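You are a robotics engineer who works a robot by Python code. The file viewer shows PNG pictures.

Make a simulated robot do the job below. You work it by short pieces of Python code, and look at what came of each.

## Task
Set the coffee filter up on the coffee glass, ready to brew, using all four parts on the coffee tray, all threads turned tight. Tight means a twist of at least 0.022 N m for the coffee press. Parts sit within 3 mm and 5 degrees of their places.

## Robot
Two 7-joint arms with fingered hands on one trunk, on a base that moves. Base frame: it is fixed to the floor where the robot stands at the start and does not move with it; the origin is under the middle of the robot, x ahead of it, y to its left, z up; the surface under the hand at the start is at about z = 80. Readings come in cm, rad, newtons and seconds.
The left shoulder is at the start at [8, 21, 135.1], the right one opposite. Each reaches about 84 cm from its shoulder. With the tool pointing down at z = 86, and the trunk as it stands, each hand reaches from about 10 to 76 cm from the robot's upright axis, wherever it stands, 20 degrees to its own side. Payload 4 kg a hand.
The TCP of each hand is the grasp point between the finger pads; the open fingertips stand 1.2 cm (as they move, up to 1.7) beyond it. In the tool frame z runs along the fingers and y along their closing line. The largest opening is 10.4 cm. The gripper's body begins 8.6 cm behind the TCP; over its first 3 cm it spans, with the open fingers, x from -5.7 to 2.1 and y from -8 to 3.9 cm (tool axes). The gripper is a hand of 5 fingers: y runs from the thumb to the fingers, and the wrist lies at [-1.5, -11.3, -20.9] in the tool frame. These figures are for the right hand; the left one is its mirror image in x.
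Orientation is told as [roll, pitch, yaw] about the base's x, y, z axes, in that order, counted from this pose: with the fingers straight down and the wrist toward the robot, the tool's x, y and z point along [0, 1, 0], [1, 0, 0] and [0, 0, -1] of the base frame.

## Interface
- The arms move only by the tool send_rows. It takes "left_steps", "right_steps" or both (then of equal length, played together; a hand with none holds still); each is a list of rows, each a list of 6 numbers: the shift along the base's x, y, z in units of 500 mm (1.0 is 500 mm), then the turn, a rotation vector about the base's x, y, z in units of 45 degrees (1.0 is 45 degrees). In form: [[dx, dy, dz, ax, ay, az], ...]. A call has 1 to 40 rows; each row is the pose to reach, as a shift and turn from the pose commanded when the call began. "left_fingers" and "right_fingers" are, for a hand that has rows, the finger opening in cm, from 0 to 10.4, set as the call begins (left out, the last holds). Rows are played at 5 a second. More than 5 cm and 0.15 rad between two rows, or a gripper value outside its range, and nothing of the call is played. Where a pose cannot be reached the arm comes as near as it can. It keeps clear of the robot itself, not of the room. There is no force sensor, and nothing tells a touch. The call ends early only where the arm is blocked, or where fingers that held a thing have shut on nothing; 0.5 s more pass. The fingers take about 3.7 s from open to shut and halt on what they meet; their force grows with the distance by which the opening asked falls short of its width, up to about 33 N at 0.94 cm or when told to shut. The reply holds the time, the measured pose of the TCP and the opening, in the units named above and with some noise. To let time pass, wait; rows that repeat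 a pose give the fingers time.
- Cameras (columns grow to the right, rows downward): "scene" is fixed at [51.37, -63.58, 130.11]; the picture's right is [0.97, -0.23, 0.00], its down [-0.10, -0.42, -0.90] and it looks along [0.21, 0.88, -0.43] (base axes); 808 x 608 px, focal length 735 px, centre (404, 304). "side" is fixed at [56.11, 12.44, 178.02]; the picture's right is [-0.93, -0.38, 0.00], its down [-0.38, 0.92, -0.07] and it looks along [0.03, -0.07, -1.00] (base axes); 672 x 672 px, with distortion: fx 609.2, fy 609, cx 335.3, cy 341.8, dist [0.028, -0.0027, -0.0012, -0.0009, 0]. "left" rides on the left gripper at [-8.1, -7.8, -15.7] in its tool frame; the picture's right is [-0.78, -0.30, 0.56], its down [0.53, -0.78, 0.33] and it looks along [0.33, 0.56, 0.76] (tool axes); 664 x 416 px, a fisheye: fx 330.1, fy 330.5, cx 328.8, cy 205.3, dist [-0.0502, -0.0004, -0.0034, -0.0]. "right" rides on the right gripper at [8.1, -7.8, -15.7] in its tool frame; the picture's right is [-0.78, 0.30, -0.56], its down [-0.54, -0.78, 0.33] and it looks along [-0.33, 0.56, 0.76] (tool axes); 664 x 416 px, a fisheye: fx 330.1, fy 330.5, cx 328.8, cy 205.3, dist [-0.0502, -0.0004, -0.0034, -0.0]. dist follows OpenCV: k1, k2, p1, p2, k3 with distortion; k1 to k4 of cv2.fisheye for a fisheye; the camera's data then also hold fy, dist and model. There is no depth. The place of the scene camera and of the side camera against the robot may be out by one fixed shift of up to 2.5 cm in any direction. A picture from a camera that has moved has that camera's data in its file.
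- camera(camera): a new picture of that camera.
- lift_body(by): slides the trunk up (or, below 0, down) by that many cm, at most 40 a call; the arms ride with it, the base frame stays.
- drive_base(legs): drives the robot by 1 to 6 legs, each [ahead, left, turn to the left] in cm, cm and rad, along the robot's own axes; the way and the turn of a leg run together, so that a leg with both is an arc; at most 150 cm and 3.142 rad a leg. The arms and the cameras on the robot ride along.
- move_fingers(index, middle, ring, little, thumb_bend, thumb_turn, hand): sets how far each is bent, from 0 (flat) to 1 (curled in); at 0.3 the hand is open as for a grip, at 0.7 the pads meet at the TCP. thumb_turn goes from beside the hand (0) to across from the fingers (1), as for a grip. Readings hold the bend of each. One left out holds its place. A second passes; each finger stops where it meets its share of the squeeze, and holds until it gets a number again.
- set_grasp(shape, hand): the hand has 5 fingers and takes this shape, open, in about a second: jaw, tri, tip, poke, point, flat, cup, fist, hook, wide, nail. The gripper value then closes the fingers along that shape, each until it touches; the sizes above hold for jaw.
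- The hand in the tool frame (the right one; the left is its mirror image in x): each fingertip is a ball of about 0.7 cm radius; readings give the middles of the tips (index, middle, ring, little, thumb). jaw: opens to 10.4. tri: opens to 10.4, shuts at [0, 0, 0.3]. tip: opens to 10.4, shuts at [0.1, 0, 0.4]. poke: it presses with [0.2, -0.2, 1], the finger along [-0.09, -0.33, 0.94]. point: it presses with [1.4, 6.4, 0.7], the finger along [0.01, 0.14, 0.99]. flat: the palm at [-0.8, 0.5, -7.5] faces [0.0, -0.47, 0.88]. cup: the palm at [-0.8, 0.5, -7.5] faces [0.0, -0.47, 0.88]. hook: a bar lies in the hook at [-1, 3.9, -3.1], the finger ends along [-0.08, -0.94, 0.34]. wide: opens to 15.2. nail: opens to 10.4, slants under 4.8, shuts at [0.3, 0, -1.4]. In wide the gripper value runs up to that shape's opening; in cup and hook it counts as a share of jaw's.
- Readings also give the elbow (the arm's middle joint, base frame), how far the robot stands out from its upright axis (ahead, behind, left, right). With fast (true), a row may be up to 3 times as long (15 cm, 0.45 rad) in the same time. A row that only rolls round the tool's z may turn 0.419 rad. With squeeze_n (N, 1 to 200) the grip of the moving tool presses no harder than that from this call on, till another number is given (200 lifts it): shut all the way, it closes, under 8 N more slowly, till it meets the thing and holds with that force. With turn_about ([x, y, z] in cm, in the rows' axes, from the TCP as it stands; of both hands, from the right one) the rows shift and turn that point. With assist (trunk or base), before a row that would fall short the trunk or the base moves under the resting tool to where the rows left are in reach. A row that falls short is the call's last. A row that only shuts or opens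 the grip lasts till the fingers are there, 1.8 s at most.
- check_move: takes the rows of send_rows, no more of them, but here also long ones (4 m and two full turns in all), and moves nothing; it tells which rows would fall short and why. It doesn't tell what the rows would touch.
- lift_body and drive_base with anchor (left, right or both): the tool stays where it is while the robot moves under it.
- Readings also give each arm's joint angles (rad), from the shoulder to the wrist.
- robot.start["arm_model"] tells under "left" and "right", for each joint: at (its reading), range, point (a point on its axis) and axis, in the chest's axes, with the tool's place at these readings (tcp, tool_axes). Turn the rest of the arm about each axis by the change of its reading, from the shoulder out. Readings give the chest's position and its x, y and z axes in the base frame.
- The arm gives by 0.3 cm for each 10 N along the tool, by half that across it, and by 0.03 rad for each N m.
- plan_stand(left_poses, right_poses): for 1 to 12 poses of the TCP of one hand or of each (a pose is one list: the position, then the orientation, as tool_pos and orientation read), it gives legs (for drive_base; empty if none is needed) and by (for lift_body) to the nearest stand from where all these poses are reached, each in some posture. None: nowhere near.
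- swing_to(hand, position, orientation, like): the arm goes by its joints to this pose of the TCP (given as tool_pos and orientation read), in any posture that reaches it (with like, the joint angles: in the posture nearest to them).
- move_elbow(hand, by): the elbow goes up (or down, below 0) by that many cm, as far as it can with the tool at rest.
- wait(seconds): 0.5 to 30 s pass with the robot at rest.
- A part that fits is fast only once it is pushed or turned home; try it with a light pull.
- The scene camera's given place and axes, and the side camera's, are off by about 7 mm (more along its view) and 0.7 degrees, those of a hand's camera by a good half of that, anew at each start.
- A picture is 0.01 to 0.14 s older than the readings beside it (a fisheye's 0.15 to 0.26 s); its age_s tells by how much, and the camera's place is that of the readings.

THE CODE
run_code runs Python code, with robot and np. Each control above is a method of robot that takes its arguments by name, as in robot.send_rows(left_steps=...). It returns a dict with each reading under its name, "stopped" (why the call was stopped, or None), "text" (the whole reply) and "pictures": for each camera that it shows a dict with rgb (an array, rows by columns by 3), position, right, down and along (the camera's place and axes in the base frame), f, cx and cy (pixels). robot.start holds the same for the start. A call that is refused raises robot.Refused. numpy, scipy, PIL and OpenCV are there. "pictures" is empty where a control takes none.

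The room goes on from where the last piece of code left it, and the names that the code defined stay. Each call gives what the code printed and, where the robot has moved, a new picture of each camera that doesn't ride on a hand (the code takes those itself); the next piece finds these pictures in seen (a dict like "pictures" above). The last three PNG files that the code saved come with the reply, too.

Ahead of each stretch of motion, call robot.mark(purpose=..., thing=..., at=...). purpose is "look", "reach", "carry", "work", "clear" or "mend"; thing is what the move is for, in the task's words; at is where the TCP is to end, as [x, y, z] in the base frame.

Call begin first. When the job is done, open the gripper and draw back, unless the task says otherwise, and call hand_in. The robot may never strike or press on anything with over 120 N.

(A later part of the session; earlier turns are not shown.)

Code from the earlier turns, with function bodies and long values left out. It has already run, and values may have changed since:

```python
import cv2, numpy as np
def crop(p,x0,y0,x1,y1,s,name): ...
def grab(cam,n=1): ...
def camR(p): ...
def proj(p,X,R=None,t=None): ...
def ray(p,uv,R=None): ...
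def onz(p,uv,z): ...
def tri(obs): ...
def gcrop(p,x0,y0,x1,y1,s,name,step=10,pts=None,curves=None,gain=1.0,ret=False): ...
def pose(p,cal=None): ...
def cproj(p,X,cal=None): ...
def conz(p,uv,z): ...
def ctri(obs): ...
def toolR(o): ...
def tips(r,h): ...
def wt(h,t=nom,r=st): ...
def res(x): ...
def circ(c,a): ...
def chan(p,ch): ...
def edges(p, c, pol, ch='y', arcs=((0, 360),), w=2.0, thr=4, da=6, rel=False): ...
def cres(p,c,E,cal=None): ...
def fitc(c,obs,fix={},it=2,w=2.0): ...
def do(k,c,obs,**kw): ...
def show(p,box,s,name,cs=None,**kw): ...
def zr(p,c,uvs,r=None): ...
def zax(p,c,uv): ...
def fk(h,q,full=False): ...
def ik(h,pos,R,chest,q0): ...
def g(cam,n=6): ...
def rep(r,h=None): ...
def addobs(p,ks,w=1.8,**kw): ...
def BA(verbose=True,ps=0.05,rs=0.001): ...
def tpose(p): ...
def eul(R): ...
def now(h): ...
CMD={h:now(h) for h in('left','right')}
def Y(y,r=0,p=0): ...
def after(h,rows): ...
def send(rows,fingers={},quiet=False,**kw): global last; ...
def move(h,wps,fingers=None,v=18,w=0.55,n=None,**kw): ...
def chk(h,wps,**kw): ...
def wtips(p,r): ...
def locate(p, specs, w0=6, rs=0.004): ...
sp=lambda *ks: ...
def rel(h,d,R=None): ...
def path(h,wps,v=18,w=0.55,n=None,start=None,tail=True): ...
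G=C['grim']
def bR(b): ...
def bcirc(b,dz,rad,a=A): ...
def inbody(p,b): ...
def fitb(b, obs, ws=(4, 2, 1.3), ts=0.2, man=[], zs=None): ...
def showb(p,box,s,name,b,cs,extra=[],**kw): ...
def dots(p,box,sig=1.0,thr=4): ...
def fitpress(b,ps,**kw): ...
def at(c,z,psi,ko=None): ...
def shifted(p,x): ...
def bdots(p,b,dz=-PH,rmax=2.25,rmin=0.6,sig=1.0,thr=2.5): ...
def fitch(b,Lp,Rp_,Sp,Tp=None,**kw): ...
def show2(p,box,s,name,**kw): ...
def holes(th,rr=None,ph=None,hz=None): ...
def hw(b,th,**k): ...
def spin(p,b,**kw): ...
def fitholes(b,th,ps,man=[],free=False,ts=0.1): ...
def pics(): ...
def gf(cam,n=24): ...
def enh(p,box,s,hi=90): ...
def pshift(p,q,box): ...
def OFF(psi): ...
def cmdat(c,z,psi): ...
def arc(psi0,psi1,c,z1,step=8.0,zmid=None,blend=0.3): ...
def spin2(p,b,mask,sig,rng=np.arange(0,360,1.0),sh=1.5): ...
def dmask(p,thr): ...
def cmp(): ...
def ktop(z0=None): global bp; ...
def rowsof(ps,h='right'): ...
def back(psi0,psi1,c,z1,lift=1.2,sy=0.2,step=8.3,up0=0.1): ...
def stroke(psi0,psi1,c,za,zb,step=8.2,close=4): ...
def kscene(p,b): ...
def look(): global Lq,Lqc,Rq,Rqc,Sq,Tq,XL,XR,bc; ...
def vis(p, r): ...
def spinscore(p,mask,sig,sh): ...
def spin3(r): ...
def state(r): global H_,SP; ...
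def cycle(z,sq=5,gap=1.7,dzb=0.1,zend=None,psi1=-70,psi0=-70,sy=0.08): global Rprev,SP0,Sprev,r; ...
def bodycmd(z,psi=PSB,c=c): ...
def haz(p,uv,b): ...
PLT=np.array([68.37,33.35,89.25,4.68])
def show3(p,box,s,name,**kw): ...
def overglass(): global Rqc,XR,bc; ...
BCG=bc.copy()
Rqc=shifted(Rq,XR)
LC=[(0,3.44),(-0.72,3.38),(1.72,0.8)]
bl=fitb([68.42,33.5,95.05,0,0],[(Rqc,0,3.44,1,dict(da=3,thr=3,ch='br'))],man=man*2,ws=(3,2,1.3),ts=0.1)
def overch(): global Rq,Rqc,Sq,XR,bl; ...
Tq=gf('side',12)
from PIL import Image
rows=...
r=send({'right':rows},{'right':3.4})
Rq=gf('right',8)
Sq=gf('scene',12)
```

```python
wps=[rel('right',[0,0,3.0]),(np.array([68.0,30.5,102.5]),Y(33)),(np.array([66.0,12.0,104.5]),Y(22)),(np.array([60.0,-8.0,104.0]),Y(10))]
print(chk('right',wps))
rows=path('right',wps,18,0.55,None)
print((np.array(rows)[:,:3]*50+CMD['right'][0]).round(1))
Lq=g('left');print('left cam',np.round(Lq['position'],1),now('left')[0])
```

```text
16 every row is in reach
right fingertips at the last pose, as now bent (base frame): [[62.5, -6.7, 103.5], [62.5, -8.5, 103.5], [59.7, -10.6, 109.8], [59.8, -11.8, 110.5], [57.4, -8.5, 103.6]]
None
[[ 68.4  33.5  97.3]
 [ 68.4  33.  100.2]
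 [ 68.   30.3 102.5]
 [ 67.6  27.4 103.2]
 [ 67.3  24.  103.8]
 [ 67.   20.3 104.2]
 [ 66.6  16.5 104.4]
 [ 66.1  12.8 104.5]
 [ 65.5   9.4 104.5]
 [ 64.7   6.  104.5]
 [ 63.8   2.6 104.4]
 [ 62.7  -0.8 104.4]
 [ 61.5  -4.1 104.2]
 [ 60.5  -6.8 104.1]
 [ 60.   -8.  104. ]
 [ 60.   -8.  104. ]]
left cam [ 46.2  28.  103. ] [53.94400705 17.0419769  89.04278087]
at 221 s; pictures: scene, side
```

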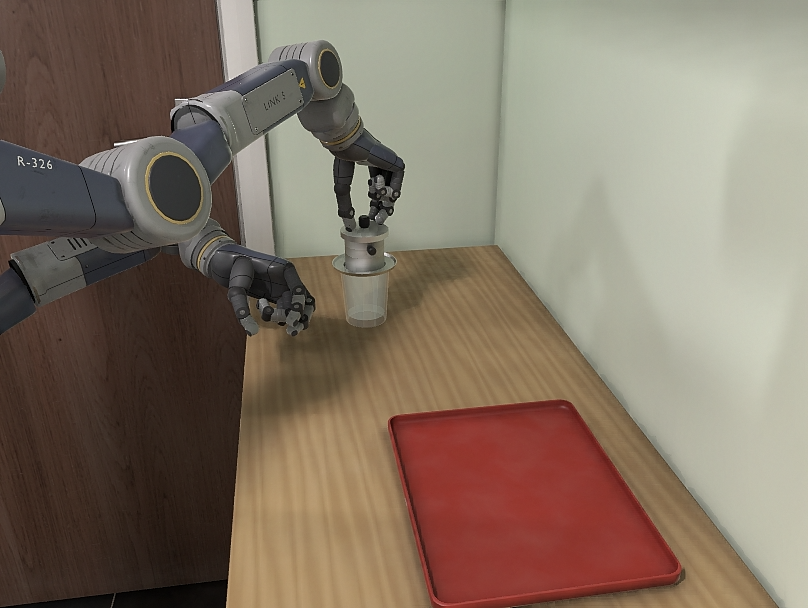

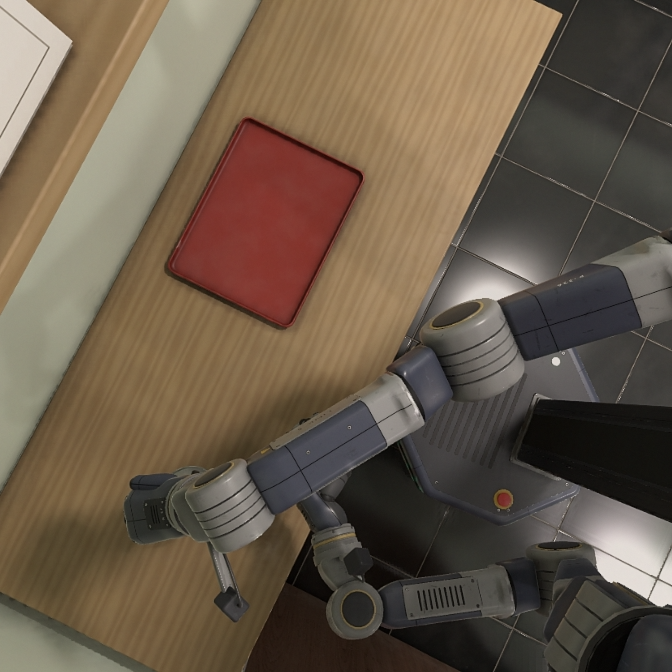

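```python
robot.mark(purpose='clear',thing='filter lid',at=[60.0,-8.0,104.0])
r=send({'right':rows[:-1]},{'right':8.0})
rep(r)
Sq=gf('scene',20);Tq=gf('side',20);Lq=gf('left',10)
gcrop(Sq,315,200,415,335,8,'a.png',10)
gcrop(Tq,140,455,240,555,10,'b.png',10)
Image.fromarray(np.clip(Lq['rgb'],0,255).astype(np.uint8)).resize((1328,832),Image.LANCZOS).save('c.png')
```

```text
right t 224.7 n 15 stop None at [ 59.98  -7.89 103.68] [ 0.05  0.05 10.18] err [-0.03  0.08 -0.33] [0.04 0.06 0.16] gap 8.04
t 224.7 stopped None
left [53.86, 16.9, 88.93] [-1.139, 0.005, 0.0] gap 3.1 q [-0.176, -0.155, 0.66, 1.855, 1.286, -1.41, -0.037] elbow [16.48, 23.88, 89.77]
  tips [[-0.96, 2.29, 0.37], [0.82, 2.19, 0.42], [2.48, -0.71, -5.51], [3.66, -0.91, -6.25], [-0.04, -2.39, 0.33]] [0.57, 0.57, 0.95, 0.96, 0.58, 1.0]
right [59.88, -7.94, 103.76] [0.001, 0.002, 0.176] gap 8.04 q [0.419, 0.974, -0.794, 2.044, 0.593, -1.997, 0.635] elbow [43.64, -29.19, 101.04]
  tips [[0.93, 4.68, 0.4], [-0.94, 4.79, 0.41], [-2.47, -0.76, -5.54], [-3.69, -0.9, -6.28], [0.02, -4.77, 0.24]] [0.39, 0.39, 0.95, 0.96, 0.39, 0.99]
at 225 s; pictures: scene, side, a.png, b.png, c.png
```

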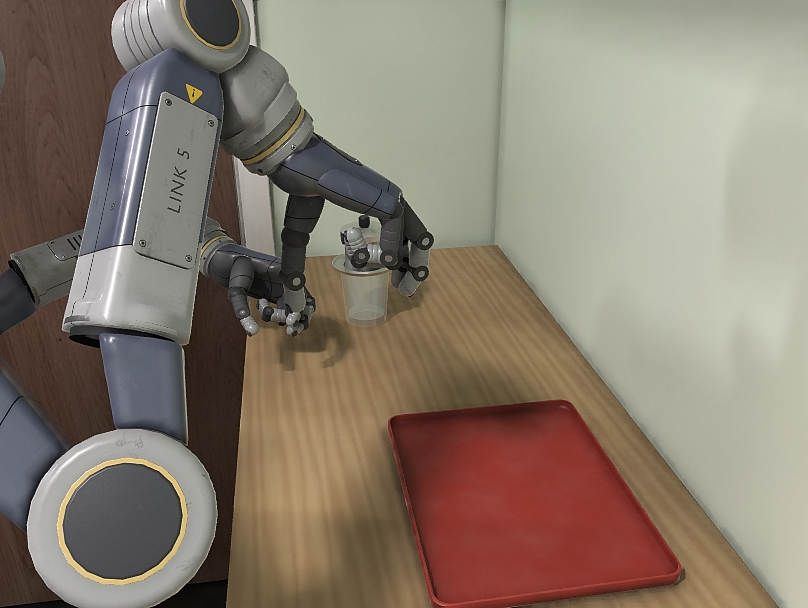

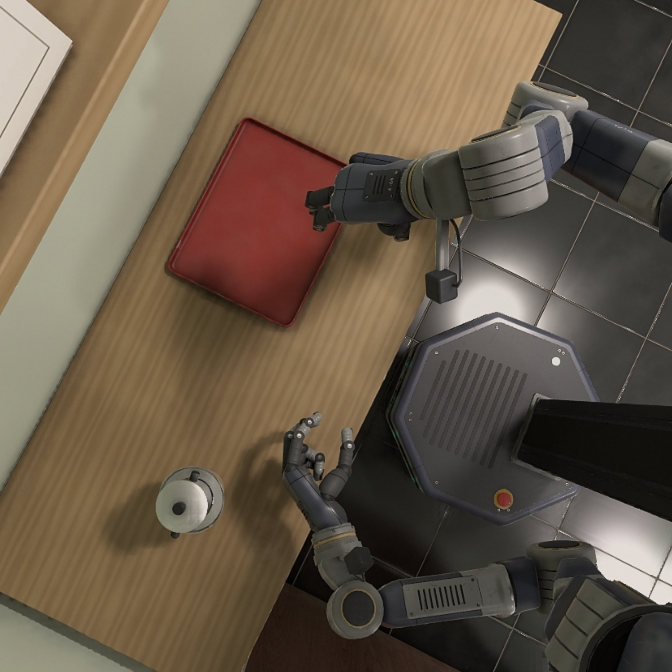

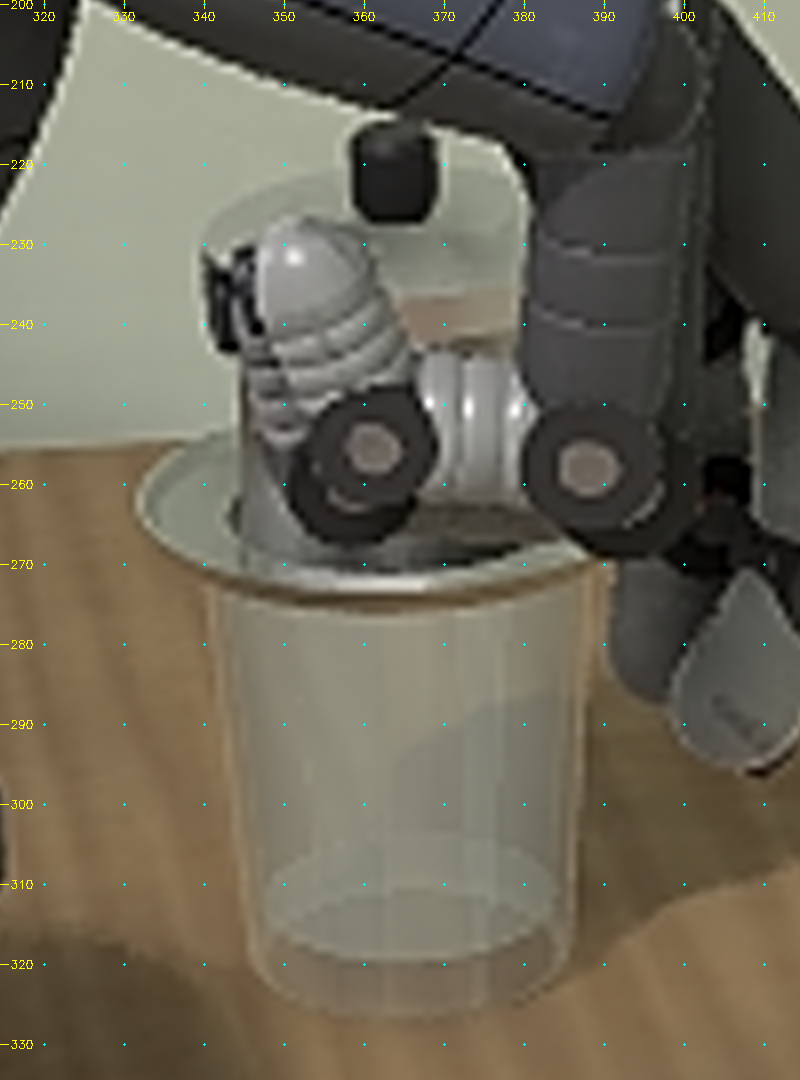

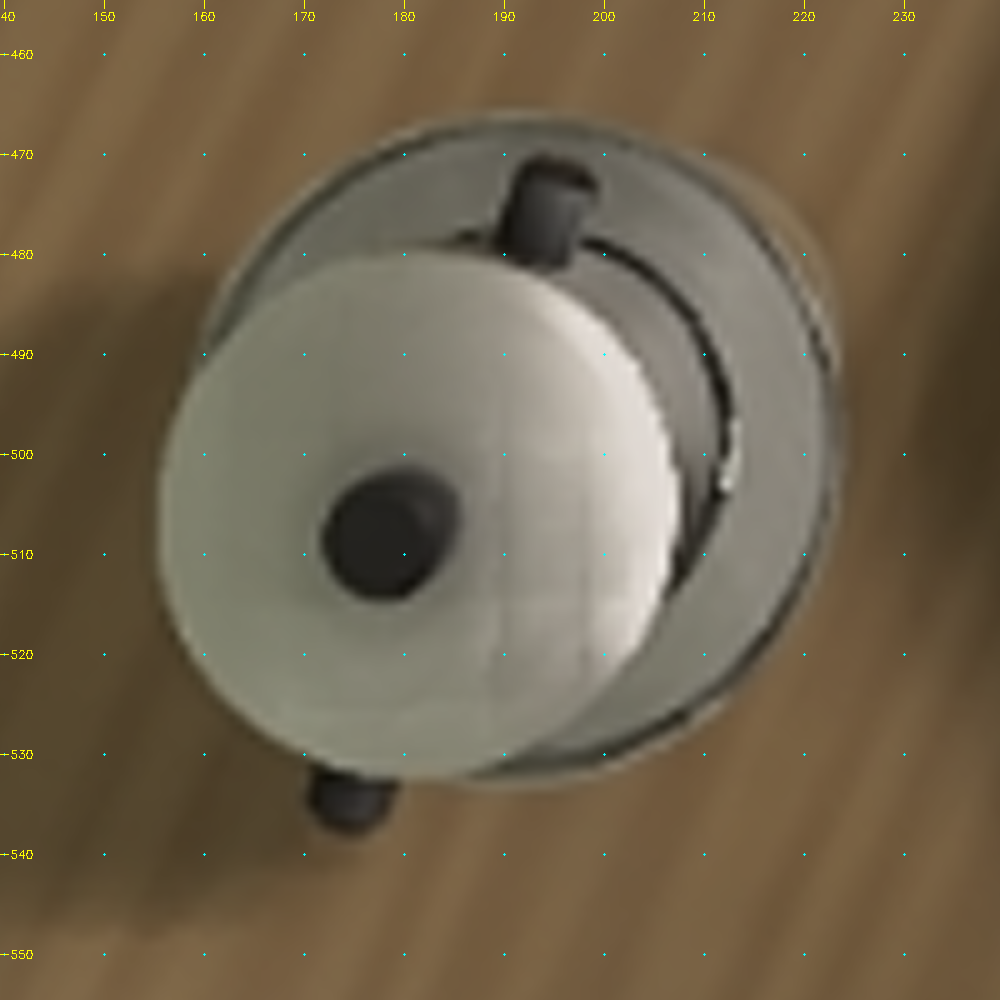

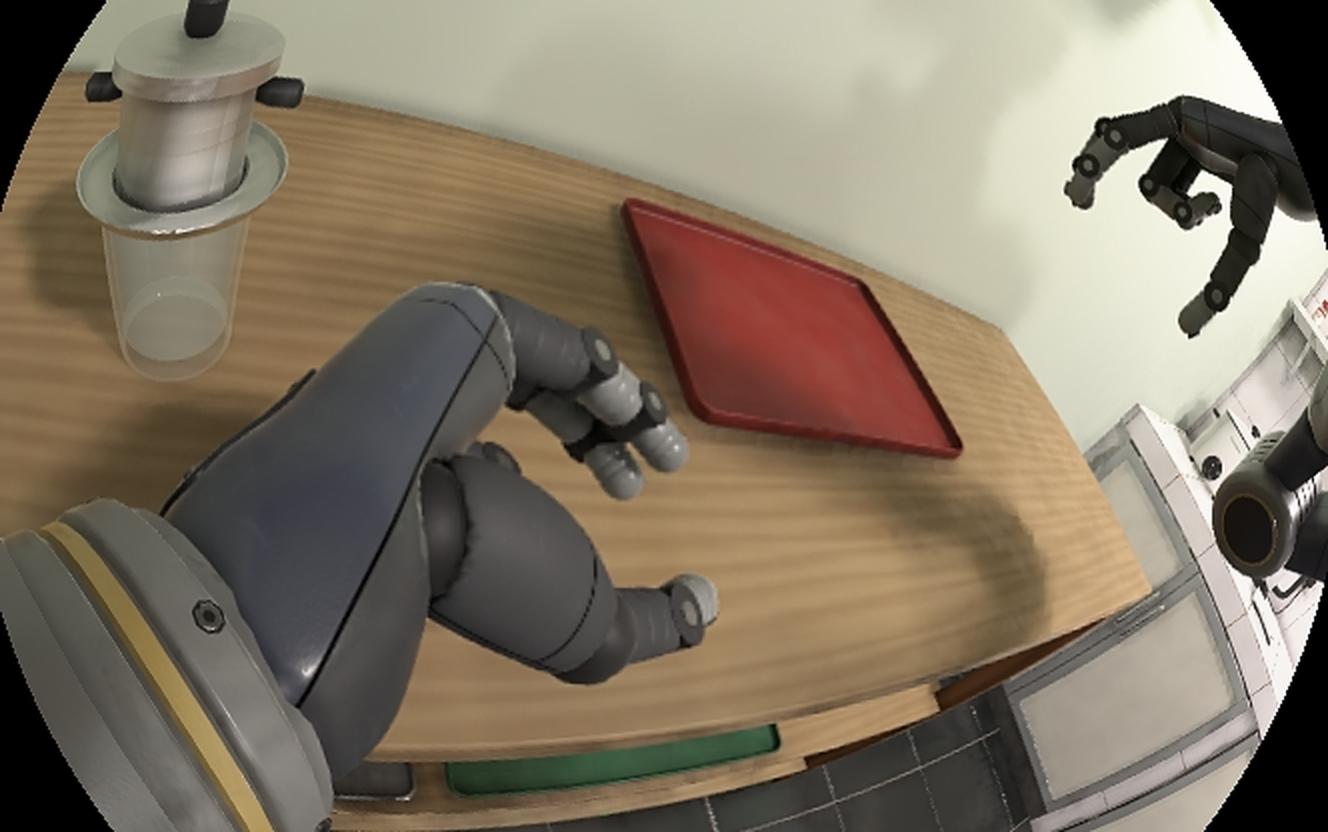

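```python
XL,Lqc=locate(Lq,[(PLT,1,dict(ch='br',da=2,thr=2.5))],5,rs=0.002)
print('plate');bp=fitb([*PLT[:3],0,0],[(Tq,0,4.68,1,dict(da=3,thr=2.5,ch='br')),(Sq,0,4.68,1,dict(da=3,thr=2.5,ch='br'))],ws=(2,1.5,1.3),ts=0.05,zs=0.05)
print('lid');bl2=fitb(bl,[(Tq,0,3.44,1,dict(da=3,thr=3,ch='br')),(Rqc,0,3.44,1,dict(da=3,thr=3,ch='br'))],ws=(2,1.5,1.3),ts=0.05)
ex=[PLT]
showb(Tq,(140,455,240,555),10,'a.png',bl2,LC,ex,step=10)
showb(Lqc,(25,0,165,200),6,'b.png',bl2,LC,ex)
gcrop(Lq,30,0,160,130,8,'c.png',20)
```

```text
shift [-0.36  0.05  0.03] turn [-0.02 -0.04  0.01] [(139, np.float64(0.1))]
plate
body [68.4  33.42 89.2 ] tilt [-0.9 -0.3] [(96, 0.21), (60, 0.1)]
lid
body [68.47 33.37 94.33] tilt [-1.   1.7] [(38, 0.11), (34, 0.2)]
at 225 s; pictures: a.png, b.png, c.png
```

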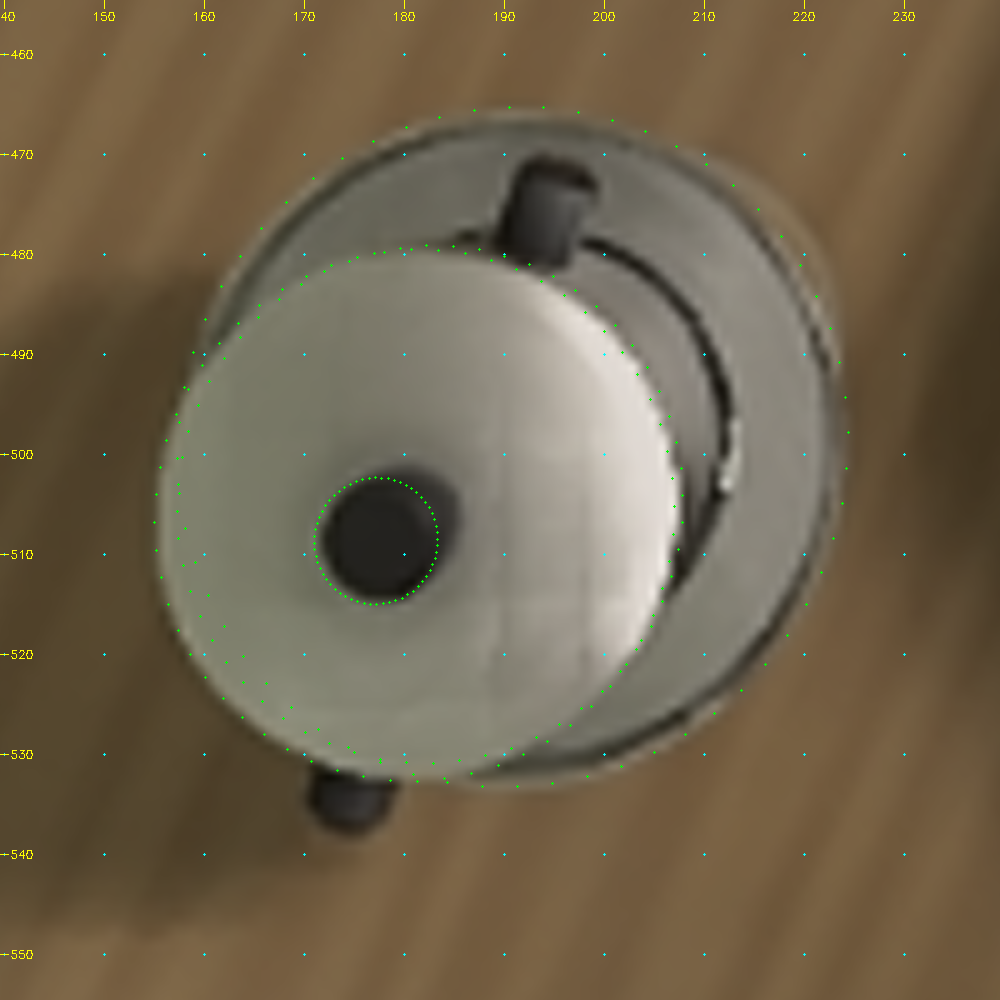

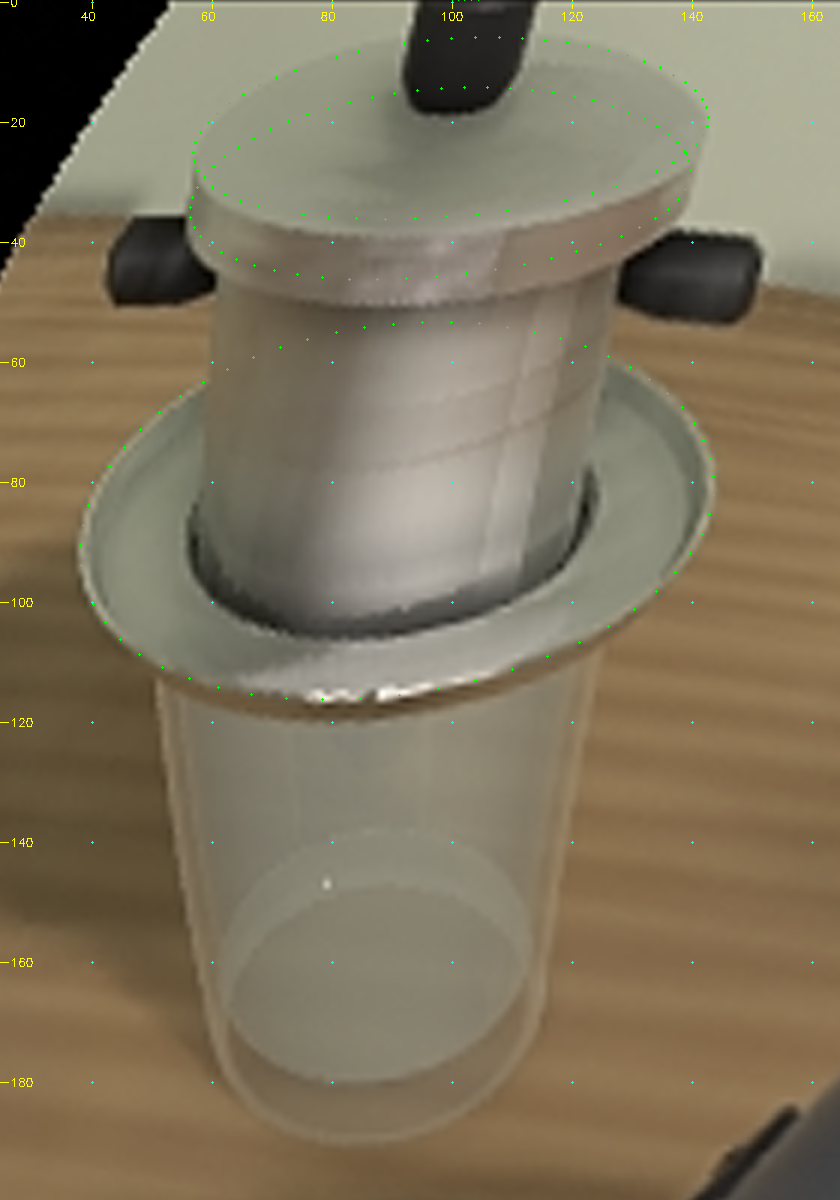

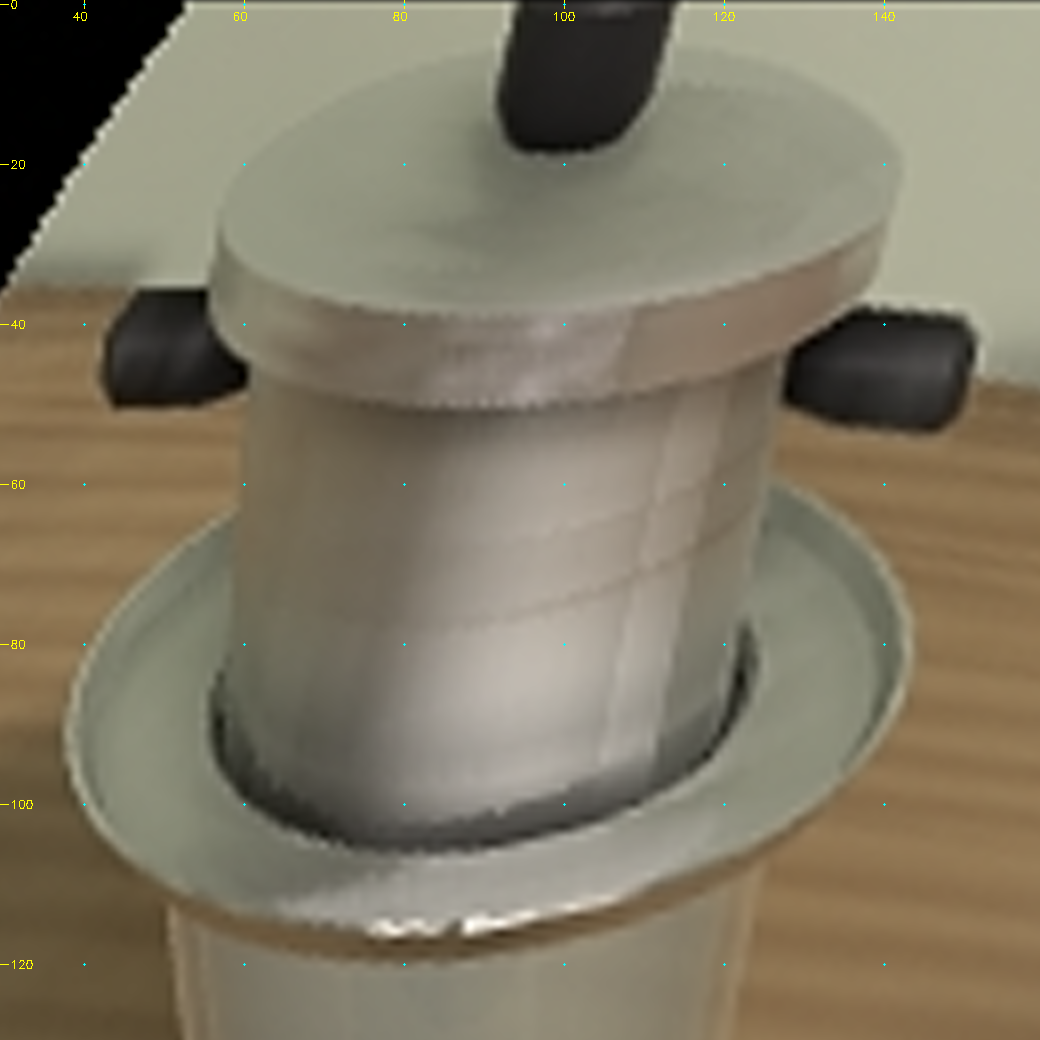

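```python
sh=[(30+x/8,y/8) for x,y in [(221,232),(262,280),(330,304),(420,316),(520,316),(640,305),(760,277),(850,236),(902,175),(870,105),(780,58),(400,87),(300,138),(240,192)]]
sk=[(30+x/8,y/8) for x,y in [(245,358),(320,390),(420,405),(520,407),(620,397),(740,368),(830,322)]]
sh=np.array(sh)-0.5;sk=np.array(sk)-0.5
bl3=fitb(bl,[(Tq,0,3.44,1,dict(da=3,thr=3,ch='br')),(Rqc,0,3.44,1,dict(da=3,thr=3,ch='br'))],ws=(2,1.5,1.3),ts=0.05,man=[(Lqc,0,3.42,sh),(Lqc,-0.78,3.42,sk)])
showb(Lqc,(25,0,165,130),7,'b.png',bl3,[(0,3.42),(-0.78,3.42)],[PLT])
print('lid-plate offset',(bl3[:2]-bp[:2]).round(2),'lid-chamber',(bl3[:3]-BCG[:3]).round(2),'glass',G)
```

```text
body [68.46 33.36 94.24] tilt [-0.  -0.4] [(38, 0.15), (32, 0.29), (14, 0.17), (7, 0.34)]
lid-plate offset [ 0.06 -0.06] lid-chamber [ 0.1  -0.06  0.45] glass [68.35487491 33.39286163 88.721883    3.43480493]
at 225 s; pictures: b.png
```

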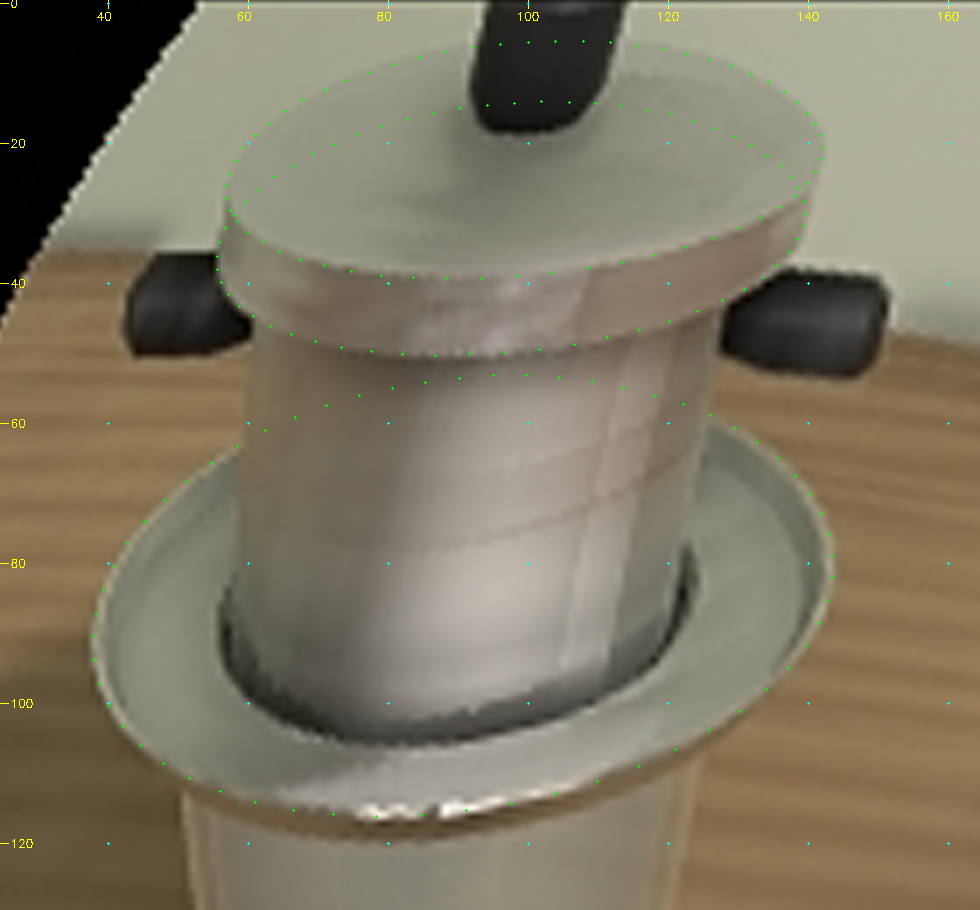

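Request:
hand_in()

```text
Handed in.
```

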